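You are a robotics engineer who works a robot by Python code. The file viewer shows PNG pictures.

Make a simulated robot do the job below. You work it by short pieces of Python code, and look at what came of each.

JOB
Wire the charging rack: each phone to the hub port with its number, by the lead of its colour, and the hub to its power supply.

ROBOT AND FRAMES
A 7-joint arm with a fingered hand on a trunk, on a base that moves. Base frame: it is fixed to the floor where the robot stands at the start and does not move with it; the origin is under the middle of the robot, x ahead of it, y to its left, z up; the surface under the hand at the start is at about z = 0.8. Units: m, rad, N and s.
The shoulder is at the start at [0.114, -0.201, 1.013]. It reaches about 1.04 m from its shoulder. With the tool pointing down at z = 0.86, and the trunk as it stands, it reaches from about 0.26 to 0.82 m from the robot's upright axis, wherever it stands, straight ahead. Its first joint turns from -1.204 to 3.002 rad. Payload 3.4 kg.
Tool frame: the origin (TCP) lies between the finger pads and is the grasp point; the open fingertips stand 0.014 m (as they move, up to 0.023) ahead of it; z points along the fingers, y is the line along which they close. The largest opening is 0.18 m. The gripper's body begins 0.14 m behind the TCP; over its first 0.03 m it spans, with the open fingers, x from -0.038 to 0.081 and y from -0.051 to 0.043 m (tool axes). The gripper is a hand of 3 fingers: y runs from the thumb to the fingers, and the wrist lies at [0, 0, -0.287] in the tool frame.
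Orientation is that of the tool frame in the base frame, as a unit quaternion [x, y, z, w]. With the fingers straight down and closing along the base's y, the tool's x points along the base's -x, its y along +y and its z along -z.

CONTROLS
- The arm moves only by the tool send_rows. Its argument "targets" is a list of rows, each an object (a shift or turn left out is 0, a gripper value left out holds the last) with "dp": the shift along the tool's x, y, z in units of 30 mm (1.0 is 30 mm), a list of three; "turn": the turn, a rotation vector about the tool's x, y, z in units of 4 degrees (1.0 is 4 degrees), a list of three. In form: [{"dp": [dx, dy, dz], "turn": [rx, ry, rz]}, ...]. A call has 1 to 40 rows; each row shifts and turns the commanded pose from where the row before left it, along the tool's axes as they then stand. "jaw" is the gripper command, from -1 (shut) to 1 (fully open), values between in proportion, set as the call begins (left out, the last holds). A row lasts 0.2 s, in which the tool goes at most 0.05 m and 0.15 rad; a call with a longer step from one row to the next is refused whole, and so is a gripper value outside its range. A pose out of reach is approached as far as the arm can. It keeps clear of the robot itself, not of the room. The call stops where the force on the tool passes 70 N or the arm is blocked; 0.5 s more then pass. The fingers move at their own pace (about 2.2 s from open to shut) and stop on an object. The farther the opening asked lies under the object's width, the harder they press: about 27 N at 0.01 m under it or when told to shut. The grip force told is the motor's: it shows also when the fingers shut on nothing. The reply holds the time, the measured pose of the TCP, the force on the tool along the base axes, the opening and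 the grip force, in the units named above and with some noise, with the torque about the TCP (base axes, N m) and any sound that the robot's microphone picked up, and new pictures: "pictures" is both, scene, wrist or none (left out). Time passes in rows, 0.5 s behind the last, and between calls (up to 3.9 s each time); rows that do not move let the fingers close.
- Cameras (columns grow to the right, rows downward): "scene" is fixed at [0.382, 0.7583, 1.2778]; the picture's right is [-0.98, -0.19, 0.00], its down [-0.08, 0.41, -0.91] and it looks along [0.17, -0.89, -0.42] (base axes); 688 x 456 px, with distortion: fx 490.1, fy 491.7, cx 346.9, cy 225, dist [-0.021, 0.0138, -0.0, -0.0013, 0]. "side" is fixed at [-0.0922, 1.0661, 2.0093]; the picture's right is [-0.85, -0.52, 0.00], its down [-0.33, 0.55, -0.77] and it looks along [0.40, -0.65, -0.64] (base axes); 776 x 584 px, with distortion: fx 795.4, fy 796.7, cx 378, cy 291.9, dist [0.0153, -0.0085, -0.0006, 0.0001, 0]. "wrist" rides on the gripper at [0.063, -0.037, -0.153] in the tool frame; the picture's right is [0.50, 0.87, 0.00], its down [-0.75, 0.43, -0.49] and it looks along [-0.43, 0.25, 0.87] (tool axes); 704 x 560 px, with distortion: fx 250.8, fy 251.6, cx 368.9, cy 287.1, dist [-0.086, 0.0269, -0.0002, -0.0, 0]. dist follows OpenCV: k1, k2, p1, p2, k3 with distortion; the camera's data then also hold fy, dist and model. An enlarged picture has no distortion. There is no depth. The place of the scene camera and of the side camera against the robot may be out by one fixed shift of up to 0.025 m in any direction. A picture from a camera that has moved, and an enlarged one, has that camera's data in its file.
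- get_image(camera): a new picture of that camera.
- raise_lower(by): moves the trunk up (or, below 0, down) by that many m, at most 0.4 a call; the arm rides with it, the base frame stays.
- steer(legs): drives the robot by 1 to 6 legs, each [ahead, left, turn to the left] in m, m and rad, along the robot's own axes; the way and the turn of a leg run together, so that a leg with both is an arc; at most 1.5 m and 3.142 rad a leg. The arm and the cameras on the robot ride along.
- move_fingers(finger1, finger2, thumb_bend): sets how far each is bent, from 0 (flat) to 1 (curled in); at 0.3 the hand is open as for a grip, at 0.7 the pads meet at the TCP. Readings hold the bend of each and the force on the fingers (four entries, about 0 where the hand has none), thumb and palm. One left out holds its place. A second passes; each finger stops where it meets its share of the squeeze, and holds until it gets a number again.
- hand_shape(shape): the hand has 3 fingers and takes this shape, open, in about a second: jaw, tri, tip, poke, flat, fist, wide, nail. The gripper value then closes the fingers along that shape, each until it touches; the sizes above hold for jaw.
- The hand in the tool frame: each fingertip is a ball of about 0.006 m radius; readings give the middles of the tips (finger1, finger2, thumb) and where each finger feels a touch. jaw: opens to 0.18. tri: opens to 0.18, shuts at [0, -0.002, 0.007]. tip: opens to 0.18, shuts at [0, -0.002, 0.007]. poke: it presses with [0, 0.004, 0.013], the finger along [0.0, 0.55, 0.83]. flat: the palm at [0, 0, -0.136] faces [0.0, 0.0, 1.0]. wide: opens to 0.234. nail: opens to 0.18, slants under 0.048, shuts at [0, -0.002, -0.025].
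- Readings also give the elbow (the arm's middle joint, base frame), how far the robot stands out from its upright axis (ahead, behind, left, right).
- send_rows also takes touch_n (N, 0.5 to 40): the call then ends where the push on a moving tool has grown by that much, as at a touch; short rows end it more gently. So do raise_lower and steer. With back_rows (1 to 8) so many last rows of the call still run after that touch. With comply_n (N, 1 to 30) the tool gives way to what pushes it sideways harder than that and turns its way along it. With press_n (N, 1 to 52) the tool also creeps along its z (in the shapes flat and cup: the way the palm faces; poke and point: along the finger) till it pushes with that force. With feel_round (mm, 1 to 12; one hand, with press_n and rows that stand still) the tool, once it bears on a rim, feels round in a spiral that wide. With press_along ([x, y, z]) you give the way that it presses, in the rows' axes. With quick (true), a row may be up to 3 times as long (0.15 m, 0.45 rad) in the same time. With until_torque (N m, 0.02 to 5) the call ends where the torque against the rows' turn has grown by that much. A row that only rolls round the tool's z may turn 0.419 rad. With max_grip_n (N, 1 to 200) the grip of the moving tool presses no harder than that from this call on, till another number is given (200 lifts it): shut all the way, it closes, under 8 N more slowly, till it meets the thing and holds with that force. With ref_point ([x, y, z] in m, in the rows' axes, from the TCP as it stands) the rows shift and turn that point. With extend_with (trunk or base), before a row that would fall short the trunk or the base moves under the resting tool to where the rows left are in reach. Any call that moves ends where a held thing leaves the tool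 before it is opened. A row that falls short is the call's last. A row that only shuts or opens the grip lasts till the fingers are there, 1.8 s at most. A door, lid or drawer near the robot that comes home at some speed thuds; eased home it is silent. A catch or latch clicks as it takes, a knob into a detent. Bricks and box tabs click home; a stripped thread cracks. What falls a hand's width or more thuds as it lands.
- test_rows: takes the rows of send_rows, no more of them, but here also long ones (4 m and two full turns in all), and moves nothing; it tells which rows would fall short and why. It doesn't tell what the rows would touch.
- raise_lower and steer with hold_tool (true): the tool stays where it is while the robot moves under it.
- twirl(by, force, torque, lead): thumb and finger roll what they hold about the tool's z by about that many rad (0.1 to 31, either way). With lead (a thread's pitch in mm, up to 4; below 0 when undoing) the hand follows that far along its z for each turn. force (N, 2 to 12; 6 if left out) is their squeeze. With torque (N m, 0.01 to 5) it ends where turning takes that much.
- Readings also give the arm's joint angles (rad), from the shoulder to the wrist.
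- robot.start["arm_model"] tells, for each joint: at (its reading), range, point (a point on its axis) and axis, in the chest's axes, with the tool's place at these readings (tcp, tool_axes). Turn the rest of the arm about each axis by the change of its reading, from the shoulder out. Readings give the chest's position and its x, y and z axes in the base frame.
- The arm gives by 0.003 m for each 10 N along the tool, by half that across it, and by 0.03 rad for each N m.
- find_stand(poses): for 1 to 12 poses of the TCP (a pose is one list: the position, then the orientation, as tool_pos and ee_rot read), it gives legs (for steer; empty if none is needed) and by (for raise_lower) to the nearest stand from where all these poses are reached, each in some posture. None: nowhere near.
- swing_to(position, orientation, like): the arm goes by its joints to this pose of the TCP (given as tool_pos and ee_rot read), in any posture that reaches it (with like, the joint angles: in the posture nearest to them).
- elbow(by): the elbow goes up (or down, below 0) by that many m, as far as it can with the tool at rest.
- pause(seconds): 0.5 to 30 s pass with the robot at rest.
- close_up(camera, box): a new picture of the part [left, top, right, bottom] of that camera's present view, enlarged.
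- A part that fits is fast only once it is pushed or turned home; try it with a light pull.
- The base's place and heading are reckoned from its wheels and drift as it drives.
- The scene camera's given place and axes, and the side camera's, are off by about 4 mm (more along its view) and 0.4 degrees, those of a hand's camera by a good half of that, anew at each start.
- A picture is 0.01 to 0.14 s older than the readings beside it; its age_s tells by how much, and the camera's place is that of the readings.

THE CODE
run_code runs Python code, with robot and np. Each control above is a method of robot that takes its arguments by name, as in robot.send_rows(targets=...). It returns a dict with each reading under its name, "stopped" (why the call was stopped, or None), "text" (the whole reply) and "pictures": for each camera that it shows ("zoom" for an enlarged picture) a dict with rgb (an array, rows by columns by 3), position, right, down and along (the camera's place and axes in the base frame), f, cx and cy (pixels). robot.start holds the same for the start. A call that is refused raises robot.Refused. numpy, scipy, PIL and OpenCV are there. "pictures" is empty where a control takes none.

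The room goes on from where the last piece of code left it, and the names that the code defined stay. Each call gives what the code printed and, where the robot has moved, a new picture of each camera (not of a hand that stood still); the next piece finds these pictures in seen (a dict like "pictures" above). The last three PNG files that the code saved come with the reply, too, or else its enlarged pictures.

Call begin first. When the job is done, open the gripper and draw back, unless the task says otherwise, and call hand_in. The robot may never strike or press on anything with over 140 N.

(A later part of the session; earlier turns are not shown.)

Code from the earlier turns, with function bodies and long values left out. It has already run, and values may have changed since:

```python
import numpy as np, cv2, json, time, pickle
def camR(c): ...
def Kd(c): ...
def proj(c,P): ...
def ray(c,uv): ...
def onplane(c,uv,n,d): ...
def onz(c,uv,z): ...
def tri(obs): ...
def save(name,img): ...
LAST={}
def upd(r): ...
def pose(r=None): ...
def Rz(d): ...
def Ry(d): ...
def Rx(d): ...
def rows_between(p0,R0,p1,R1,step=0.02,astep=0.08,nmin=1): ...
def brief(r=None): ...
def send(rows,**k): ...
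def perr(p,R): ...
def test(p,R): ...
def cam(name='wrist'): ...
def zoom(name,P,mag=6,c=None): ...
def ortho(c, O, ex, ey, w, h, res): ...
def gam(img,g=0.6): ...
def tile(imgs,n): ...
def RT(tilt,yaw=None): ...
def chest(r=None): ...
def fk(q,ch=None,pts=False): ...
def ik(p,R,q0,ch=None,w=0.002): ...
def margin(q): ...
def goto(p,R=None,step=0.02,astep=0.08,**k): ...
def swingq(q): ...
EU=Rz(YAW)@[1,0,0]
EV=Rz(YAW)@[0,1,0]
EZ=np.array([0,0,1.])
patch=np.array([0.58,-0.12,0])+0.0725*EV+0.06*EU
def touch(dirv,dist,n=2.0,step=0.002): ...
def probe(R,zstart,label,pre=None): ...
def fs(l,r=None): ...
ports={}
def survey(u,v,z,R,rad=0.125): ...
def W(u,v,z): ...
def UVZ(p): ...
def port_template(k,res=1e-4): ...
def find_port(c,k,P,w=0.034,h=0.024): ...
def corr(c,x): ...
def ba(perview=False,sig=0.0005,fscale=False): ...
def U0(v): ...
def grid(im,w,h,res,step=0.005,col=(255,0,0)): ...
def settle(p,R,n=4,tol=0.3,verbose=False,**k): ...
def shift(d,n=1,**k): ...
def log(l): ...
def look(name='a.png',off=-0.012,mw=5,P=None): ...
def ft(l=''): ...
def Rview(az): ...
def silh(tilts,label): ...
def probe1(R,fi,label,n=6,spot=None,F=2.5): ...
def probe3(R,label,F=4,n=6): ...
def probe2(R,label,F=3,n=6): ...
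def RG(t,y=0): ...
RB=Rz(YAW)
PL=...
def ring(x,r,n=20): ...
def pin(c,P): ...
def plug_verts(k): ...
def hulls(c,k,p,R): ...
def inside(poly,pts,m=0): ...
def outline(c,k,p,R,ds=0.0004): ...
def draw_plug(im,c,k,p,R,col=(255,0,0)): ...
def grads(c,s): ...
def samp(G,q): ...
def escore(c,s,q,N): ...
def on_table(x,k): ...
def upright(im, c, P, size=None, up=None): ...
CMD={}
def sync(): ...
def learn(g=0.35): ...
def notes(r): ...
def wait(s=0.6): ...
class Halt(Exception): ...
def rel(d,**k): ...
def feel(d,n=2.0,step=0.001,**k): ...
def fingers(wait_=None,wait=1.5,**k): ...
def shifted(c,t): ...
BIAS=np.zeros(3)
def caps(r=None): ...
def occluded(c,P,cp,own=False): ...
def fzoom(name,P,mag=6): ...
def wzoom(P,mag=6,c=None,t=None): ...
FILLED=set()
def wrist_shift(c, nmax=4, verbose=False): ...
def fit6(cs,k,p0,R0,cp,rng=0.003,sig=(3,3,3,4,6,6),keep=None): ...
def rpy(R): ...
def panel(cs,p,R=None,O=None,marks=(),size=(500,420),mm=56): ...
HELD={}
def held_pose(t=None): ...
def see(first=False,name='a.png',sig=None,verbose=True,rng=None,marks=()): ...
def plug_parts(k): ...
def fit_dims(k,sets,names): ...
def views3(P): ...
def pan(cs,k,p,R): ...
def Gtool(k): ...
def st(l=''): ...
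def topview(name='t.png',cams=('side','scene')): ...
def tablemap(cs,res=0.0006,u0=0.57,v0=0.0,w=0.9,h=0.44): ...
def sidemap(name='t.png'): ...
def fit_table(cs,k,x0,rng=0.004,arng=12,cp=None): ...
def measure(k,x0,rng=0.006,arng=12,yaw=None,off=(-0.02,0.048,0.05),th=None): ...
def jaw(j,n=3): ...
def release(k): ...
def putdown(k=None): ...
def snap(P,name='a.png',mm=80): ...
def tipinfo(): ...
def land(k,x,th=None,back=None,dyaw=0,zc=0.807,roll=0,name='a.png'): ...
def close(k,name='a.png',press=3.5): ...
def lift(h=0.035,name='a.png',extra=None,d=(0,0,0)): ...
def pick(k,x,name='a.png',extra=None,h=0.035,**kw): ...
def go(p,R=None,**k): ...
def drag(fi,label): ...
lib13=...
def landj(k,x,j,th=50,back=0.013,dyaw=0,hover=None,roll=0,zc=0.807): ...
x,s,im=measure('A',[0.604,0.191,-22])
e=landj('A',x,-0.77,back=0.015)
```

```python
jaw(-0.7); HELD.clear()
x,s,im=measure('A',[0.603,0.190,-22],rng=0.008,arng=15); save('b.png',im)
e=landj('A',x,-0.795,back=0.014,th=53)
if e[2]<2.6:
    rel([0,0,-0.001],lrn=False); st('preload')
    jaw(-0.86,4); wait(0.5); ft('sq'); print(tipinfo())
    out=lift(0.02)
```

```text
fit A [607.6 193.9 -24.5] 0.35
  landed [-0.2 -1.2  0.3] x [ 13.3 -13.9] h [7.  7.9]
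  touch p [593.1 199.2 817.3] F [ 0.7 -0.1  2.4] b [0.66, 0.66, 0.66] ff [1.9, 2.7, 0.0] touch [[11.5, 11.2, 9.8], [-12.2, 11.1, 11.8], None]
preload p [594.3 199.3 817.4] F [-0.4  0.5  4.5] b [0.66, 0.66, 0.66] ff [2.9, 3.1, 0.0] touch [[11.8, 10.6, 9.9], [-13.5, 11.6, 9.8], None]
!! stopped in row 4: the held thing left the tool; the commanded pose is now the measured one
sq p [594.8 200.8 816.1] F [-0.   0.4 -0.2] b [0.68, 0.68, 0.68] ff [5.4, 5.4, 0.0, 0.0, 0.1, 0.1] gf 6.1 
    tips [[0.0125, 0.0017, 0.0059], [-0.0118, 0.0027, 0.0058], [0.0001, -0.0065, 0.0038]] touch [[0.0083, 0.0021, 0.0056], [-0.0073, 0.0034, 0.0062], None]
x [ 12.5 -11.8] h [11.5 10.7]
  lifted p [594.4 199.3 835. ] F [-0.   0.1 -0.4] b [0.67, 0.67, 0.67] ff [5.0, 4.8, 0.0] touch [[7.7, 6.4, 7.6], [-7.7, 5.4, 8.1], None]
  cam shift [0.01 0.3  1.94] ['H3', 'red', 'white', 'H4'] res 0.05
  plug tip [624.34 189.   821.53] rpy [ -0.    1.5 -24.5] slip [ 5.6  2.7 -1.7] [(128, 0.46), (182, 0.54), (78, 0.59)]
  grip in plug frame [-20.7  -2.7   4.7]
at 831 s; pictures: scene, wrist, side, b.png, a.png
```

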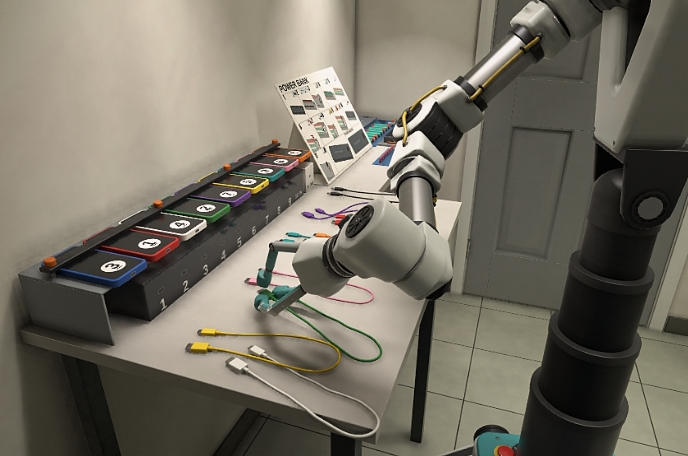

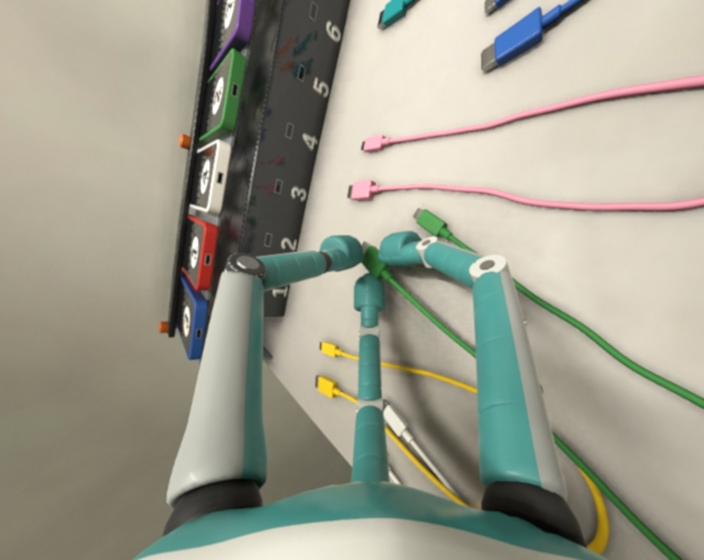

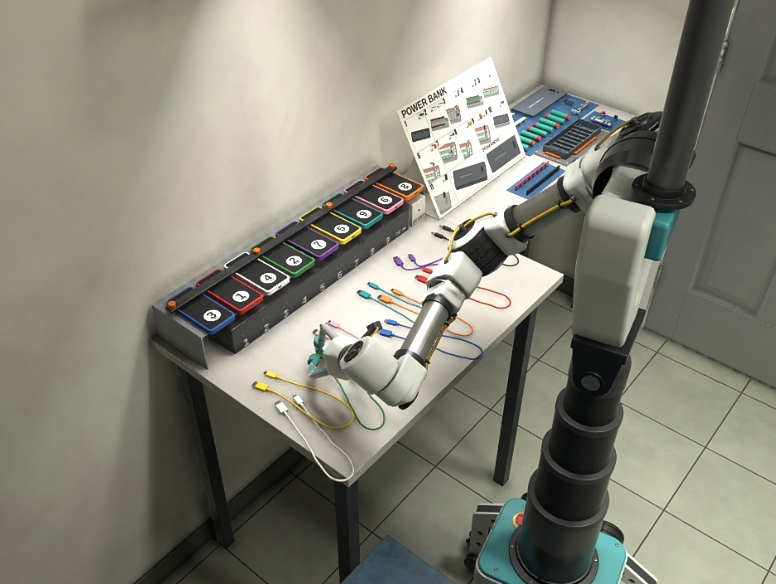

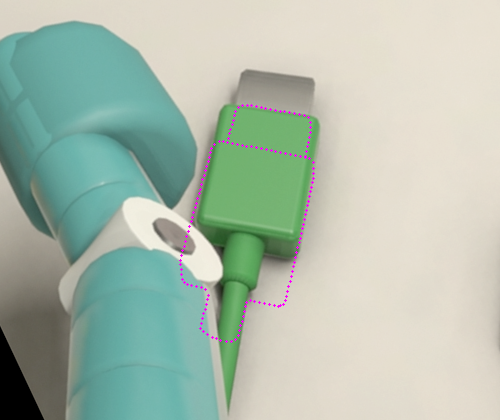

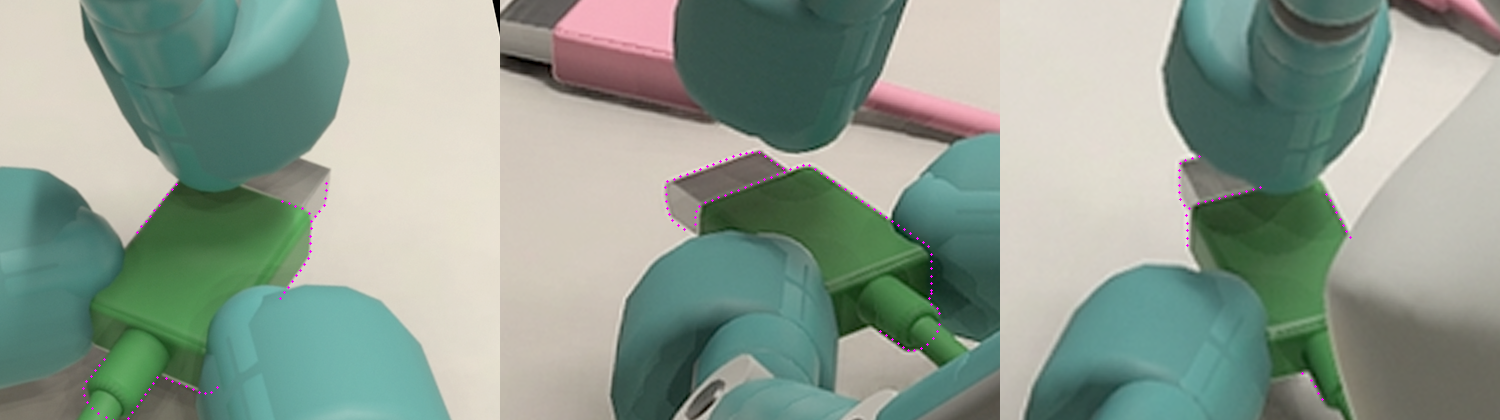

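```python
lib14 = r'''
def plug_to(tip,Rw=None,**k):
    Rw=RB@Rz(-0.1) if Rw is None else Rw
    R=Rw@HELD['R'].T; p=tip-Rw[:,0]*PL[HELD['k']]['sl']/1000-R@HELD['p']-HELD.get('t',BIAS)
    return go(p,R,**k)
def port_marks(k):
    if k.startswith('DC'): return ports[k]+np.array([W(0,0.0032*np.cos(a),0.0032*np.sin(a)) for a in np.arange(8)*np.pi/4])
    w,h=(0.0065,0.00275) if k[0]=='H' else (0.00465,0.0018)
    return ports[k]+np.array([W(0,a*w,b*h) for a in (-1,1) for b in (-1,1)])
def rel_port(k,tip=None):
    if tip is None: p,R=held_pose(HELD['t']); tip=p+R[:,0]*PL[HELD['k']]['sl']/1000
    return UVZ(tip-ports[k])*1000
'''
open('/workdir/lib14.py','w').write(lib14); exec(lib14)
PK='H2'
rel([0,0,0.03],step=0.006)
plug_to(ports[PK]-0.04*EU+[0,0,0.005],step=0.008,astep=0.04); st()
plug_to(ports[PK]-0.012*EU,step=0.006); st()
p,R,tip=see(True,marks=[port_marks(PK)]); print(rel_port(PK,tip),np.round(HELD['R'].T@(HELD['G']-HELD['p'])*1000,1))
```

```text
p [686.6 203.1 857.7] F [ 0.2 -0.1 -0. ] b [0.67, 0.67, 0.67] ff [10.7, 10.8, 0.0] touch [[8.1, 6.6, 7.1], [-7.8, 6.1, 7.7], None]
 p [716.  203.7 852.7] F [ 0.2  0.3 -0.4] b [0.67, 0.67, 0.67] ff [11.8, 11.8, 0.0] touch [[8.5, 5.5, 7.6], [-8.5, 6.7, 6.5], None]
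  cam shift [-0.45  0.67  0.95] ['white', 'H3', 'H1', 'H4'] res 0.16
  plug tip [748.64 204.76 839.38] rpy [ 0.3 -1.1 -0.3] slip [ 0.9 -2.1  0. ] [(132, 0.47), (191, 0.42), (155, 0.45)]
[-10.2801  -2.4379   0.0834] [-21.5  -0.6   5. ]
at 839 s; pictures: scene, wrist, side, a.png
```

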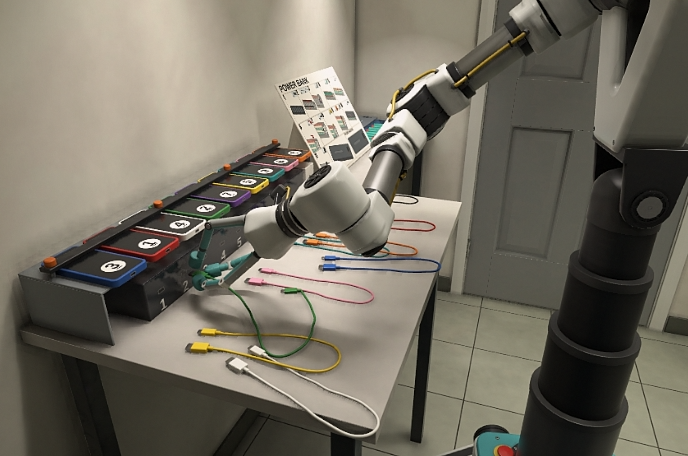

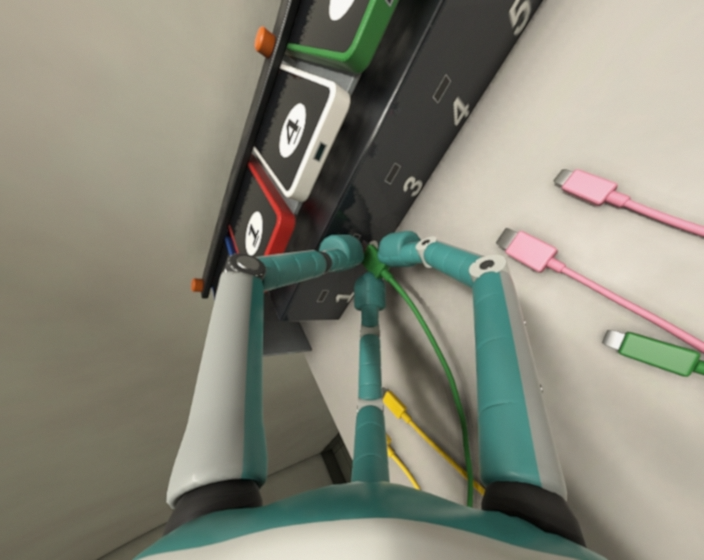

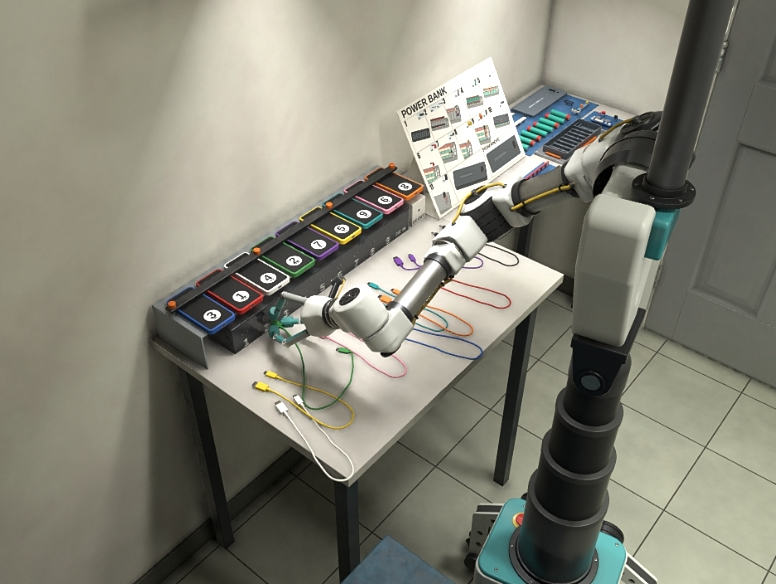

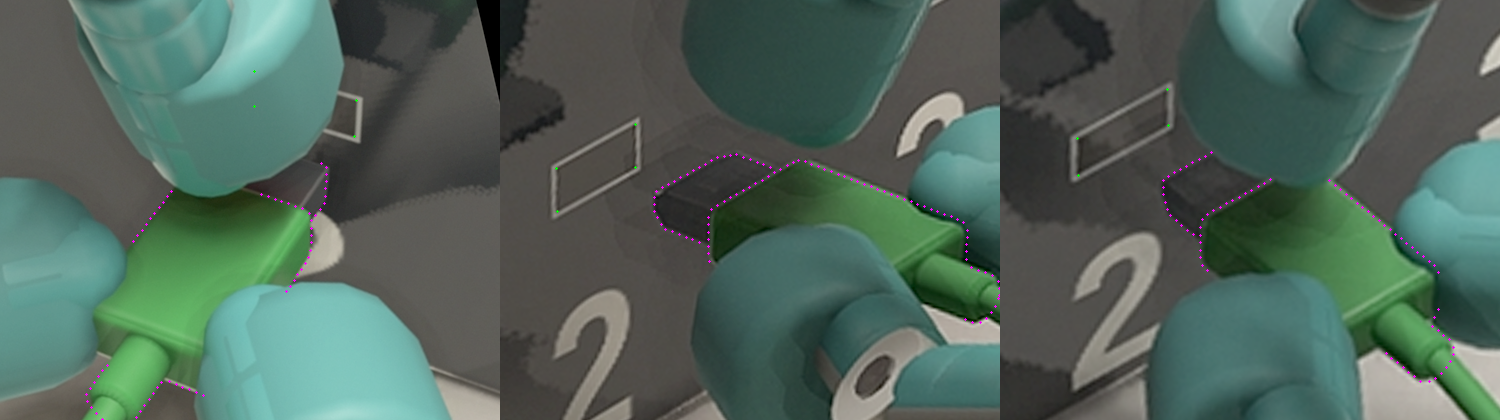

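```python
def approach(PK,gap=0.003,tol=0.45,n=6,dz=0):
    tgt=ports[PK]-gap*EU+[0,0,dz]
    for i in range(n):
        plug_to(tgt+(0.0012*EU*(-1)**i*-1 if i else 0),step=0.003)
        e=rel_port(PK); print('  at',np.round(e,2))
        if max(abs(e[1]),abs(e[2]-dz*1000))<tol: break
    return e
approach(PK,0.004)
p,R,tip=see(marks=[port_marks(PK)],name='b.png'); e=rel_port(PK,tip); print(e)
if max(abs(e[1:]))>0.6: approach(PK,0.003)
for i in range(4):
    s_=feel(0.004*EU,3,step=0.001); st(f'push {s_ is not None}'); print('   ',np.round(rel_port(PK),1))
    if s_: break
p,R,tip=see(marks=[port_marks(PK)]); print(rel_port(PK,tip))
```

```text
at [-4.25  0.9  -0.13]
  at [-3.54  0.2   0.87]
  at [-4.89  1.23 -0.87]
  at [-2.71  0.08  0.09]
  cam shift [0.87 0.53 0.5 ] ['white', 'H3', 'H1', 'H4'] res 0.1
  plug tip [756.85 207.43 840.11] rpy [ 0.3 -0.3  0.3] slip [-0.7  0.3  1.1] [(116, 0.48), (170, 0.42), (135, 0.44)]
[-2.0701  0.2286  0.8115]
  at [-2.47 -0.24  0.11]
push False p [727.8 206.9 853.1] F [-1.1 -0.1 -0.2] b [0.67, 0.67, 0.67] ff [16.0, 15.6, 0.0] touch [[8.2, 5.9, 6.9], [-9.1, 6.2, 6.5], None]
    [1.8 0.7 0.3]
push False p [730.3 206.3 852.7] F [-3.9 -0.1  0.1] b [0.67, 0.67, 0.67] ff [16.2, 16.4, 0.0] touch [[8.4, 7.3, 7.1], [-8.1, 6.9, 7.3], None]
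    [ 4.3  0.3 -0.1]
push True p [731.5 206.5 852.1] F [-2.3 -0.5 -0. ] b [0.67, 0.67, 0.67] ff [16.9, 16.1, 0.0] touch [[9.0, 7.2, 7.0], [-8.0, 5.4, 6.9], None]
    [ 5.5  0.4 -0.7]
  cam shift [ 1.38 -0.89  0.7 ] ['white', 'H3', 'H1', 'H4'] res 0.22
  plug tip [763.12 207.26 839.14] rpy [ 1.   1.2 -0.9] slip [-1.9  1.2  0.4] [(113, 0.51), (143, 0.46), (109, 0.47)]
[ 4.1938  0.0557 -0.1552]
at 852 s; pictures: scene, wrist, side, b.png, a.png
```

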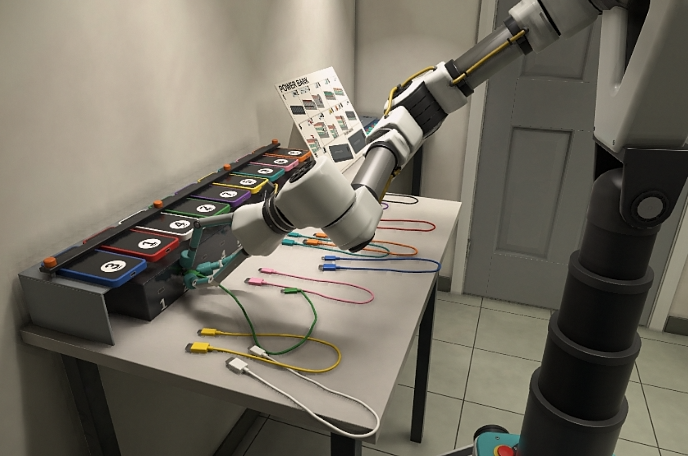

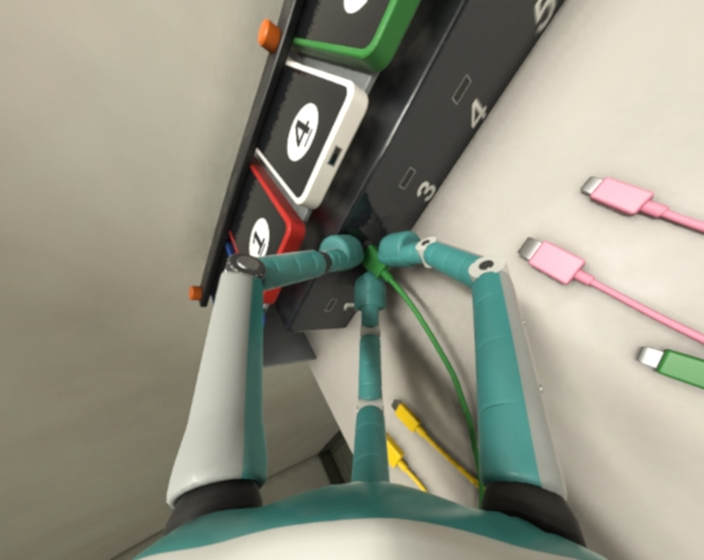

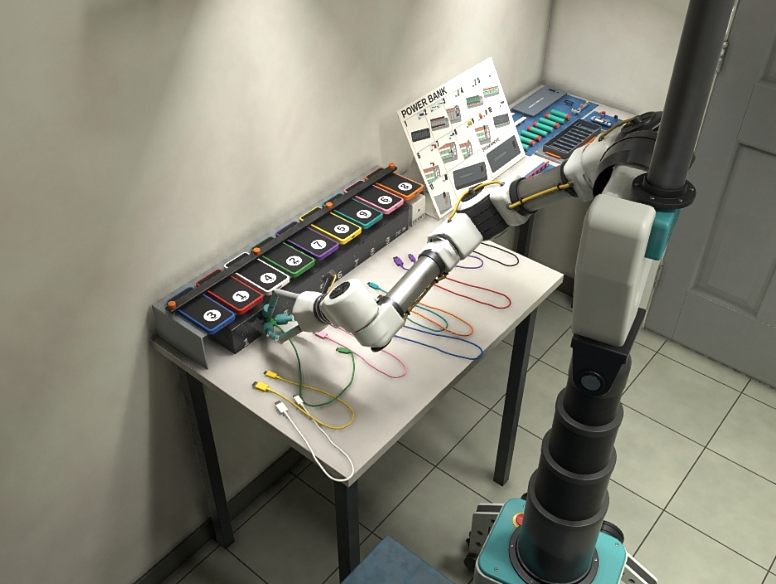

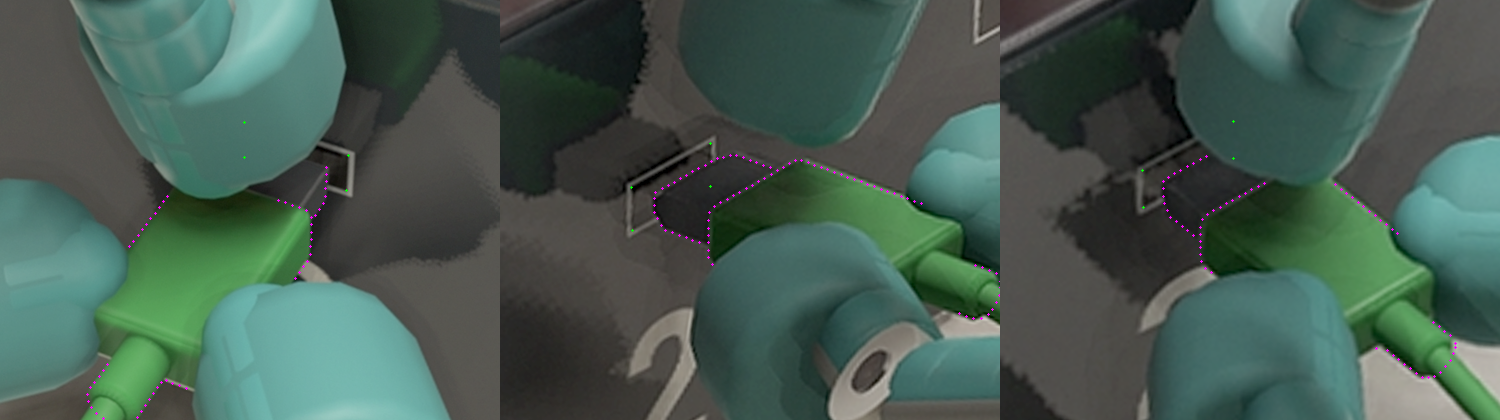

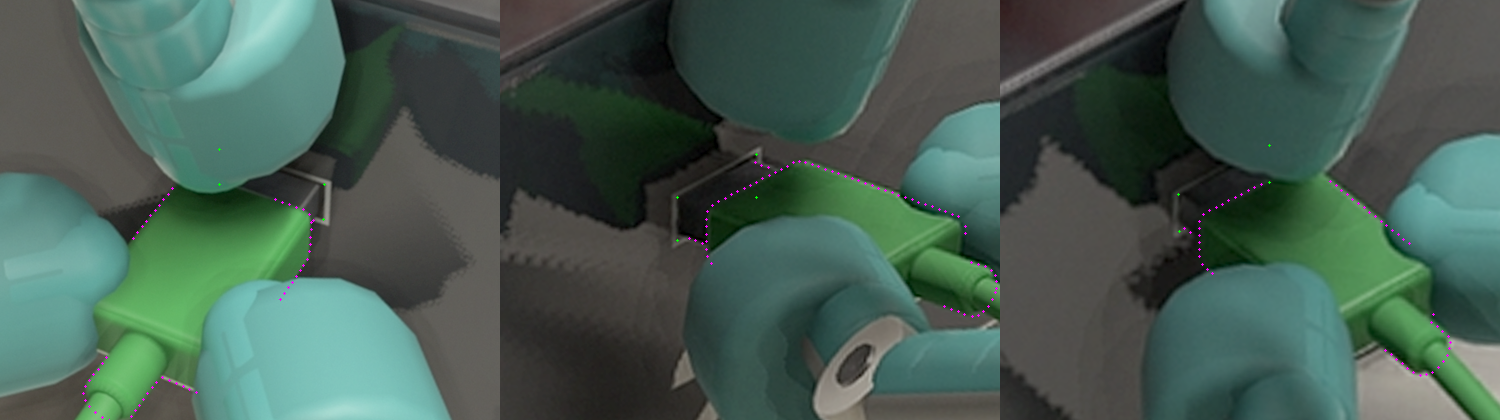

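```python
for i in range(9):
    rel(0.0013*EU,lrn=False,w=0.5); st('p'); d=rel_port(PK); print('   ',np.round(d,1))
    if UVZ(LAST['mean force'])[0]<-13 or d[0]>11.5: break
p,R,tip=see(marks=[port_marks(PK)],rng=0.003); print(rel_port(PK,tip))
```

```text
p p [731.8 206.5 852.2] F [-3.9 -0.4 -0.2] b [0.67, 0.67, 0.67] ff [17.1, 16.4, 0.0] touch [[8.1, 6.5, 7.2], [-7.4, 5.9, 7.2], None]
    [ 4.5  0.1 -0.1]
p p [731.7 207.1 853.6] F [-6.1 -1.   0.1] b [0.67, 0.67, 0.67] ff [17.1, 16.0, 0.0] touch [[8.0, 6.8, 7.2], [-7.4, 7.8, 7.4], None]
    [4.4 0.7 1.3]
p p [732.2 207.2 853.8] F [-8.1 -0.7  0.8] b [0.67, 0.67, 0.67] ff [17.3, 16.0, 0.0] touch [[8.0, 6.7, 6.9], [-8.3, 7.4, 6.7], None]
    [4.8 0.8 1.4]
p p [732.4 206.9 853.6] F [-8.7 -1.1  1.3] b [0.67, 0.67, 0.67] ff [17.5, 15.9, 0.0] touch [[8.1, 7.4, 7.6], [-7.8, 6.9, 7.4], None]
    [5.  0.5 1.2]
p p [733.6 207.2 853.7] F [-9.7 -1.6  1.3] b [0.67, 0.67, 0.67] ff [18.9, 16.7, 0.0] touch [[7.9, 7.1, 7.5], [-8.0, 6.7, 6.7], None]
    [6.3 0.8 1.3]
p p [735.2 207.4 853.6] F [-11.5  -1.7   1.3] b [0.67, 0.67, 0.67] ff [18.9, 17.1, 0.0] touch [[7.7, 7.0, 6.1], [-9.0, 7.7, 6.6], None]
    [7.8 1.  1.1]
!! heard: snap
p p [738.  207.5 853.6] F [-8.3 -0.9  0.6] b [0.67, 0.67, 0.67] ff [17.7, 16.4, 0.0] touch [[8.3, 6.7, 7.8], [-7.9, 7.1, 6.9], None]
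    [10.7  1.1  1.2]
p p [737.6 207.5 854.2] F [-10.2  -1.    0.7] b [0.67, 0.67, 0.67] ff [18.8, 17.2, 0.1] touch [[7.7, 6.5, 7.4], [-7.4, 7.2, 6.4], None]
    [10.3  1.2  1.8]
p p [737.8 207.4 854.2] F [-11.3  -1.    0.7] b [0.67, 0.67, 0.67] ff [18.9, 17.2, 0.5] touch [[8.3, 6.0, 6.6], [-8.3, 7.2, 6.9], [-0.1, -13.9, 13.8]]
    [10.5  1.2  1.8]
  cam shift [0.54 0.46 0.5 ] ['white', 'H3', 'H1', 'H4'] res 0.09
  plug tip [768.17 207.02 839.15] rpy [ 1.4  2.9 -2.3] slip [-0.2 -2.5 -1.5] [(88, 0.52), (68, 0.55), (67, 0.54)]
[ 9.2481 -0.1777 -0.149 ]
at 861 s; pictures: scene, wrist, side, a.png
```

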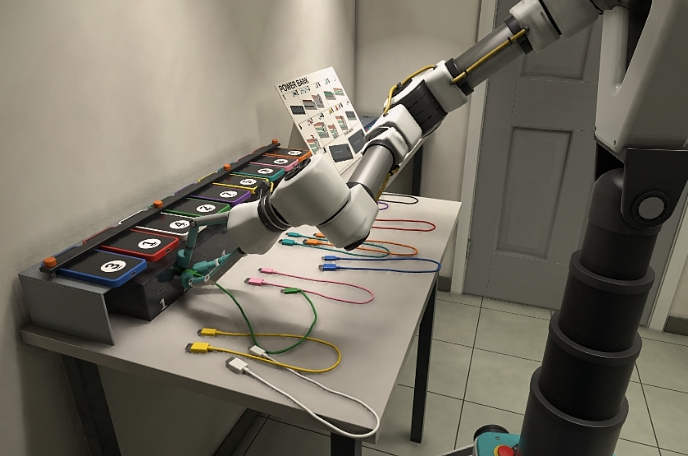

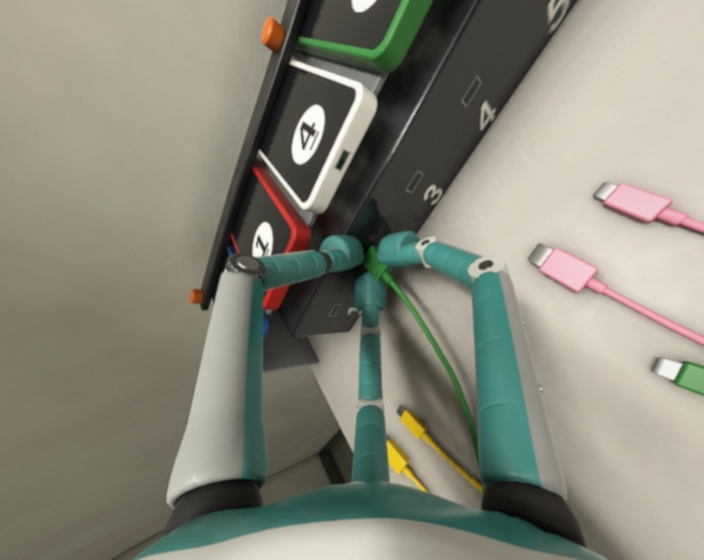

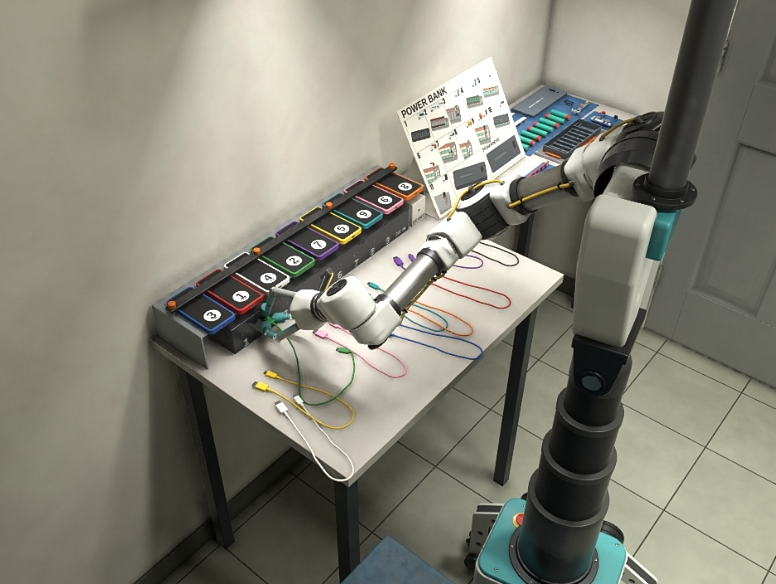

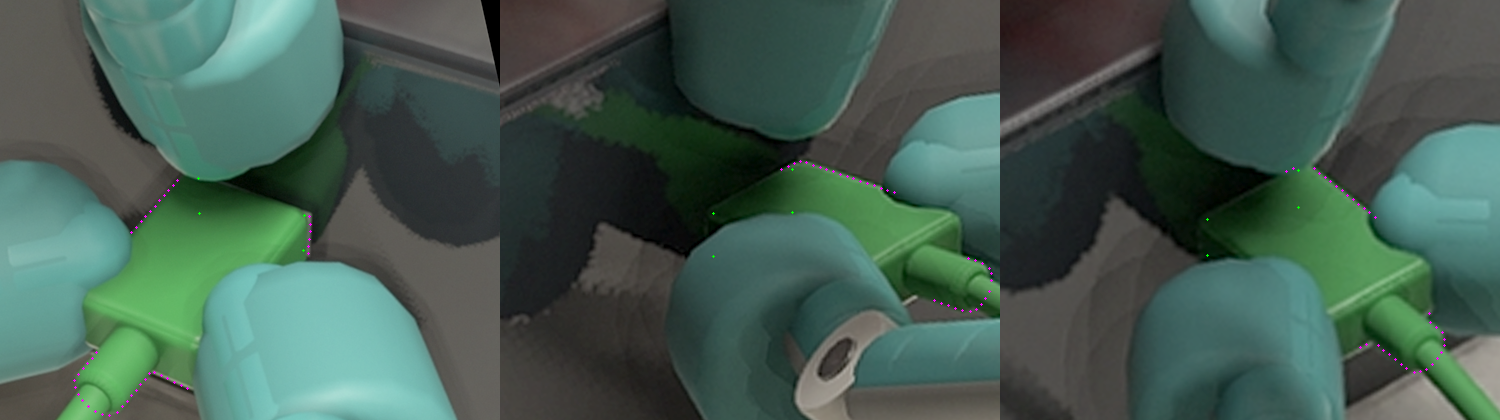

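```python
def ease_release(j=-0.76,pull=1.5):
    for i in range(12):
        F=UVZ(LAST['mean force'])
        if F[0]>pull: break
        d=-np.clip((pull+0.7-F[0])*0.0004,0.0009,0.003)*EU+np.clip(F[1]*0.0003,-0.001,0.001)*EV+np.clip(F[2]*0.0003,-0.001,0.001)*EZ
        rel(d,lrn=False,w=0.5)
    st('eased'); jaw(j,3); wait(0.5); sync(); st('open')
    held=dict(HELD); HELD.clear()
    rel(W(-0.012,0,0.008),step=0.003,w=0,lrn=False); rel(W(-0.03,0,0.035),step=0.008)
    return held
h=ease_release(); FILLED.add(PK)
snap(ports[PK]-0.012*EU,mm=70); sidemap()
```

```text
eased p [735.1 207.1 853.5] F [ 2.5  0.7 -0.6] b [0.67, 0.67, 0.67] ff [17.6, 18.1, 0.0] touch [[7.7, 5.9, 7.1], [-7.7, 6.0, 7.2], None]
open p [736.7 205.8 852.6] F [ 3.8  0.5 -1.6] b [0.67, 0.67, 0.65] ff [10.0, 10.6, 4.7] touch [[8.2, 8.0, 6.0], [-8.4, 8.0, 6.7], [-0.8, -16.6, 14.3]]
at 872 s; pictures: scene, wrist, side, a.png, t.png
```

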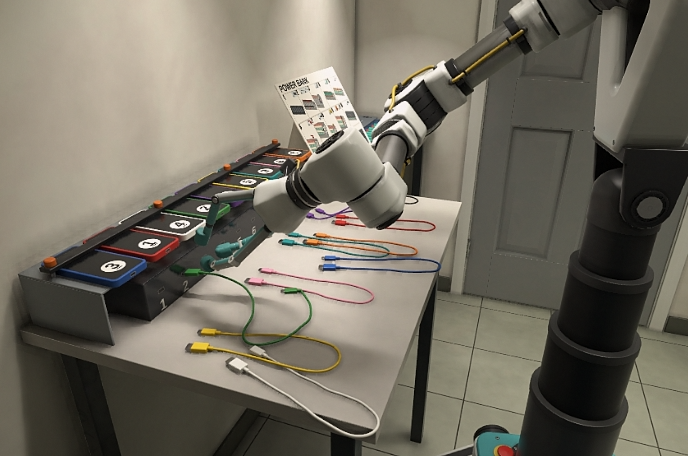

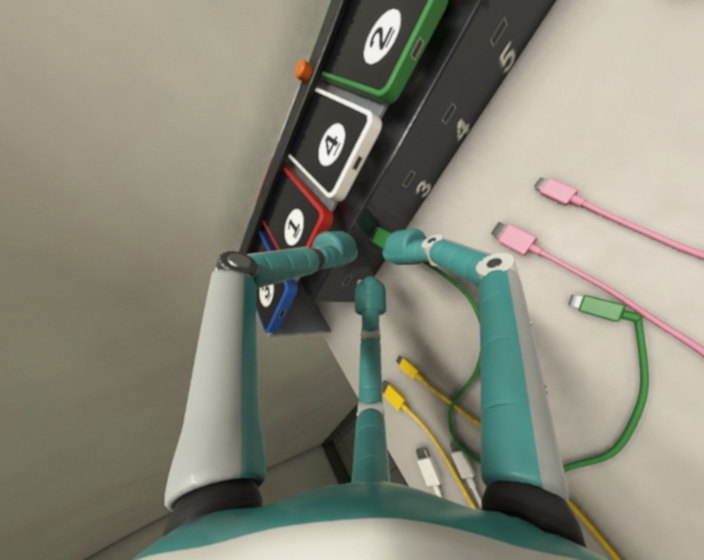

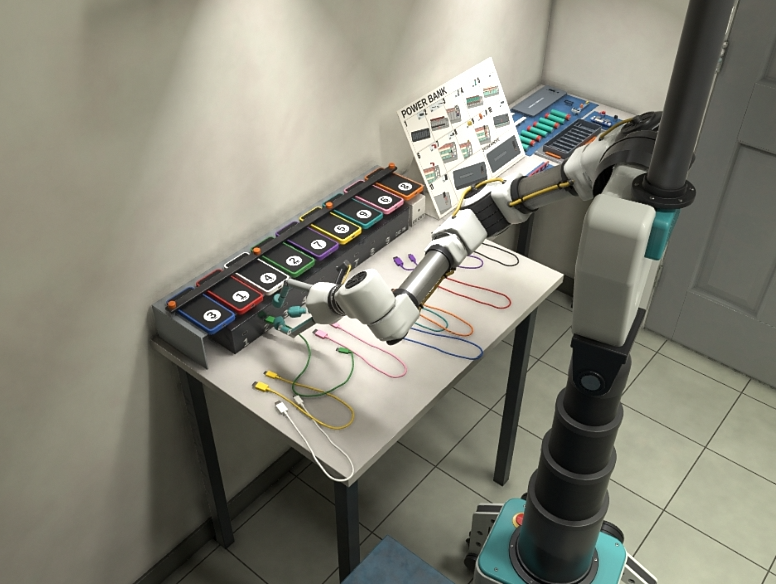

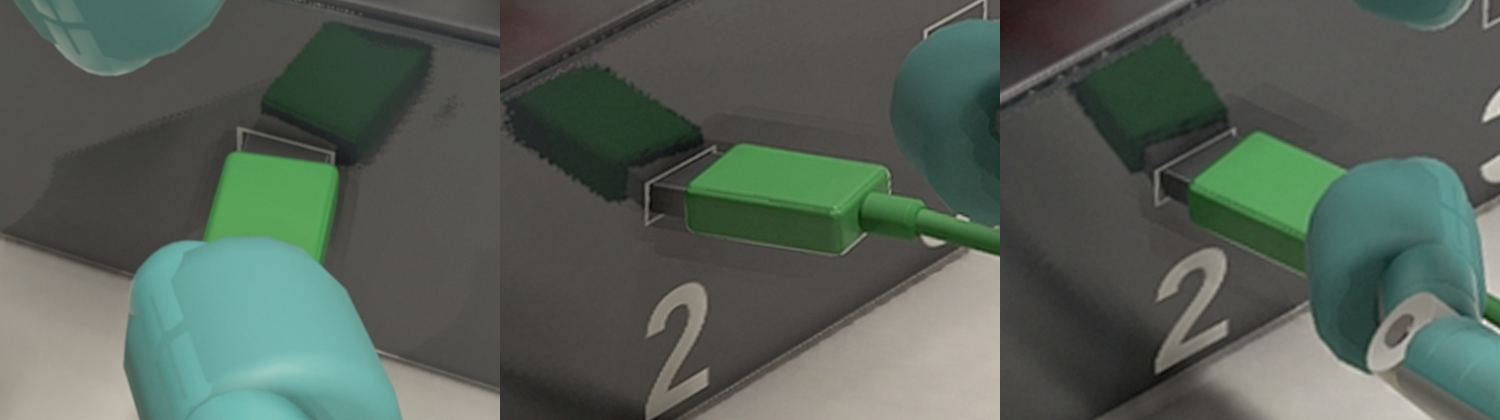

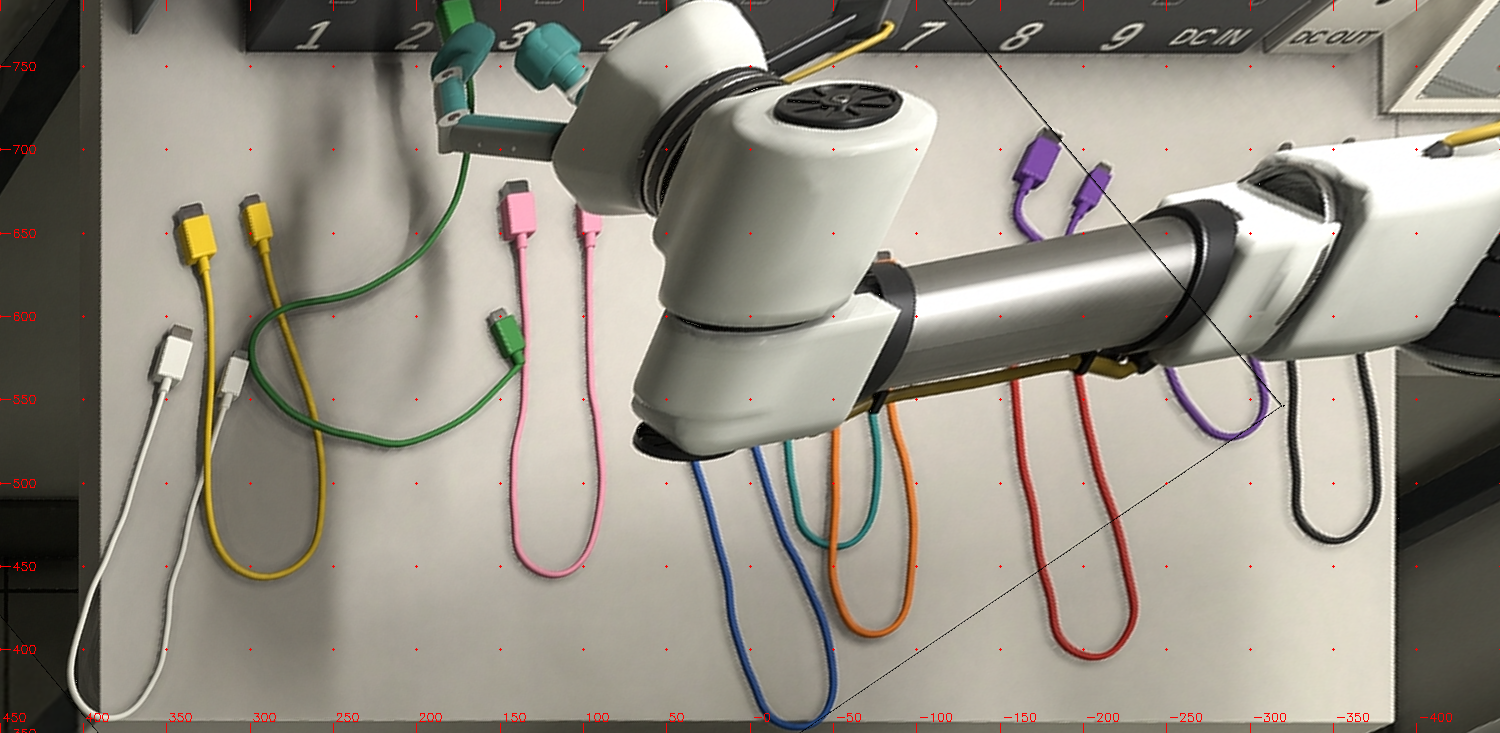

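```python
lib15 = r'''
def fit_free(k,p0,R0,rng=0.003,sig=(3,2,2,3,5,5),name=None,use=('wrist','scene','side'),marks=()):
    c=cam(); t,n=wrist_shift(c) if 'wrist' in use else (BIAS,0); ctr=p0-0.01*R0[:,0]
    cs=[wzoom(ctr,6,c,t) if u=='wrist' else fzoom(u,ctr) for u in use]
    p,R,q,O=fit6(cs,k,p0,R0,caps(),rng=rng,sig=sig); img=panel(cs,p,R,O,marks,mm=70)
    if name: save(name,img)
    return p,R,q,t,img
def open_wait(j):
    jaw(j,3)
    for i in range(12):
        if max(LAST['finger forces'][:2])<0.7: break
        wait(0.5)
    return max(LAST['finger forces'][:2])<0.7
def ease_release(j=None,F0=-1.0):
    k=HELD['k']; j={'A':-0.76,'C':-0.80,'D':-0.82}[k] if j is None else j
    for i in range(12):
        F=UVZ(LAST['mean force'])
        if F[0]>F0-1.5: break
        rel(-np.clip((F0-F[0])*0.0004,0.0009,0.003)*EU+np.clip(F[1]*0.0003,-0.001,0.001)*EV+np.clip(F[2]*0.0003,-0.001,0.001)*EZ,lrn=False,w=0.5)
    st('  eased'); ok=open_wait(j)
    if not ok: ok=open_wait(j+0.04)
    st('  open')
    if not ok and min(LAST['finger forces'][:2])>0.7: raise Halt('still holding')
    sync(); HELD.clear()
    rel(W(-0.006,0,0.010),step=0.003,w=0,lrn=False); rel(W(-0.03,0,0.035),step=0.008)
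def push_home(PK,Fmax=17,over=3.0):
    sl=PL[HELD['k']]['sl']; snapd=False; log=[]
    for i in range(26):
        F=UVZ(LAST['mean force'])
        d=0.0014*EU+np.clip(F[1]*0.0002,-0.0005,0.0005)*EV*(abs(F[1])>1)+np.clip(F[2]*0.0002,-0.0005,0.0005)*EZ*(abs(F[2])>1)
        rel(d,lrn=False,w=0); txt=LAST['text']; wait(0.5); txt+=LAST['text']
        F=UVZ(LAST['mean force']); e=rel_port(PK); log.append((round(e[0],1),round(F[0],1),LAST['finger forces'][4]))
        if 'snap' in txt or 'click' in txt: snapd=True; break
        if F[0]<-Fmax or e[0]>sl+over: break
    print('  push',[tuple(map(float,l)) for l in log],'SNAP' if snapd else 'no snap'); st('  end')
    return snapd
def wait_grip(Fmin=12,tmax=14):
    for i in range(tmax):
        if min(LAST['finger forces'][:2])>=Fmin: break
        wait(1.0)
    print('  grip',LAST['finger forces'][:2],'after',i,'s')
def regrip(k,p,Rp,t,back,th=55,dz=0.0,pre=None,sq=None):
    pre=pre or {'A':-0.76,'C':-0.80,'D':-0.82}[k]; sq=sq or {'A':-0.86,'C':-0.90,'D':-0.92}[k]
    R=RG(th,0); Gw=p-back*Rp[:,0]+[0,0,dz]; pg=Gw-t-R@Gtool(k)
    HELD.clear(); jaw(pre)
    go(pg+W(-0.014,0,0.02),R,step=0.008); go(pg+W(-0.005,0,0.004),R,step=0.004,touch_n=3)
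    for i in range(5):
        go(pg+0.0007*EU*(i%2)*-1,R,step=0.003); e=UVZ(pose()[0]-pg)*1000
        if max(abs(e[1]),abs(e[2]))<0.8 and abs(e[0])<1.3: break
    print('  regrip at',np.round(e,1)); jaw(sq,4); wait(0.5); st('  closed')
    pt,Rt=pose(); HELD.update(k=k,p=Rt.T@(p-t-pt),R=Rt.T@Rp,t=t); sync()
'''
open('/workdir/lib15.py','w').write(lib15); exec(lib15)
FILLED.discard(PK); rel(W(0,0.035,0.0)); FILLED.add(PK)
p,Rp,q,t,img=fit_free('A',ports[PK]-0.004*EU,RB,name='b.png'); print(rel_port(PK,p),rpy(Rp),q)
regrip('A',p,Rp,t,0.0195,dz=0.001)
wait_grip()
ok=push_home(PK)
snap(ports[PK]-0.012*EU,mm=70)
```

```text
[-3.9961 -1.2481  0.5238] [ 1.2  5.5 11.2] [(215, 0.59), (65, 0.51), (155, 0.59)]
  regrip at [-1.2 -0.7  0.6]
  closed p [732.  200.8 852.4] F [-1.5  1.   0.2] b [0.68, 0.68, 0.68] ff [9.2, 10.4, 2.7] touch [[8.9, 3.3, 4.8], [-8.2, 3.2, 5.8], [-0.2, -0.2, 5.0]]
  grip [10.1, 11.4] after 13 s
  push [(5.0, -3.6, 1.8), (5.3, -4.8, 3.4), (5.7, -6.5, 3.0), (6.4, -8.1, 2.6), (7.6, -9.2, 2.7), (8.7, -10.5, 1.0), (11.0, -8.2, 3.1), (11.7, -9.7, 2.7), (12.7, -9.7, 1.7)] no snap
  end p [739.9 201.8 853.3] F [-9.7  0.7  0.3] b [0.68, 0.68, 0.68] ff [9.1, 11.8, 1.7] touch [[7.9, 3.0, 4.9], [-8.5, 3.9, 6.3], [-0.3, 1.8, 4.3]]
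at 909 s; pictures: scene, wrist, side, b.png, a.png
```

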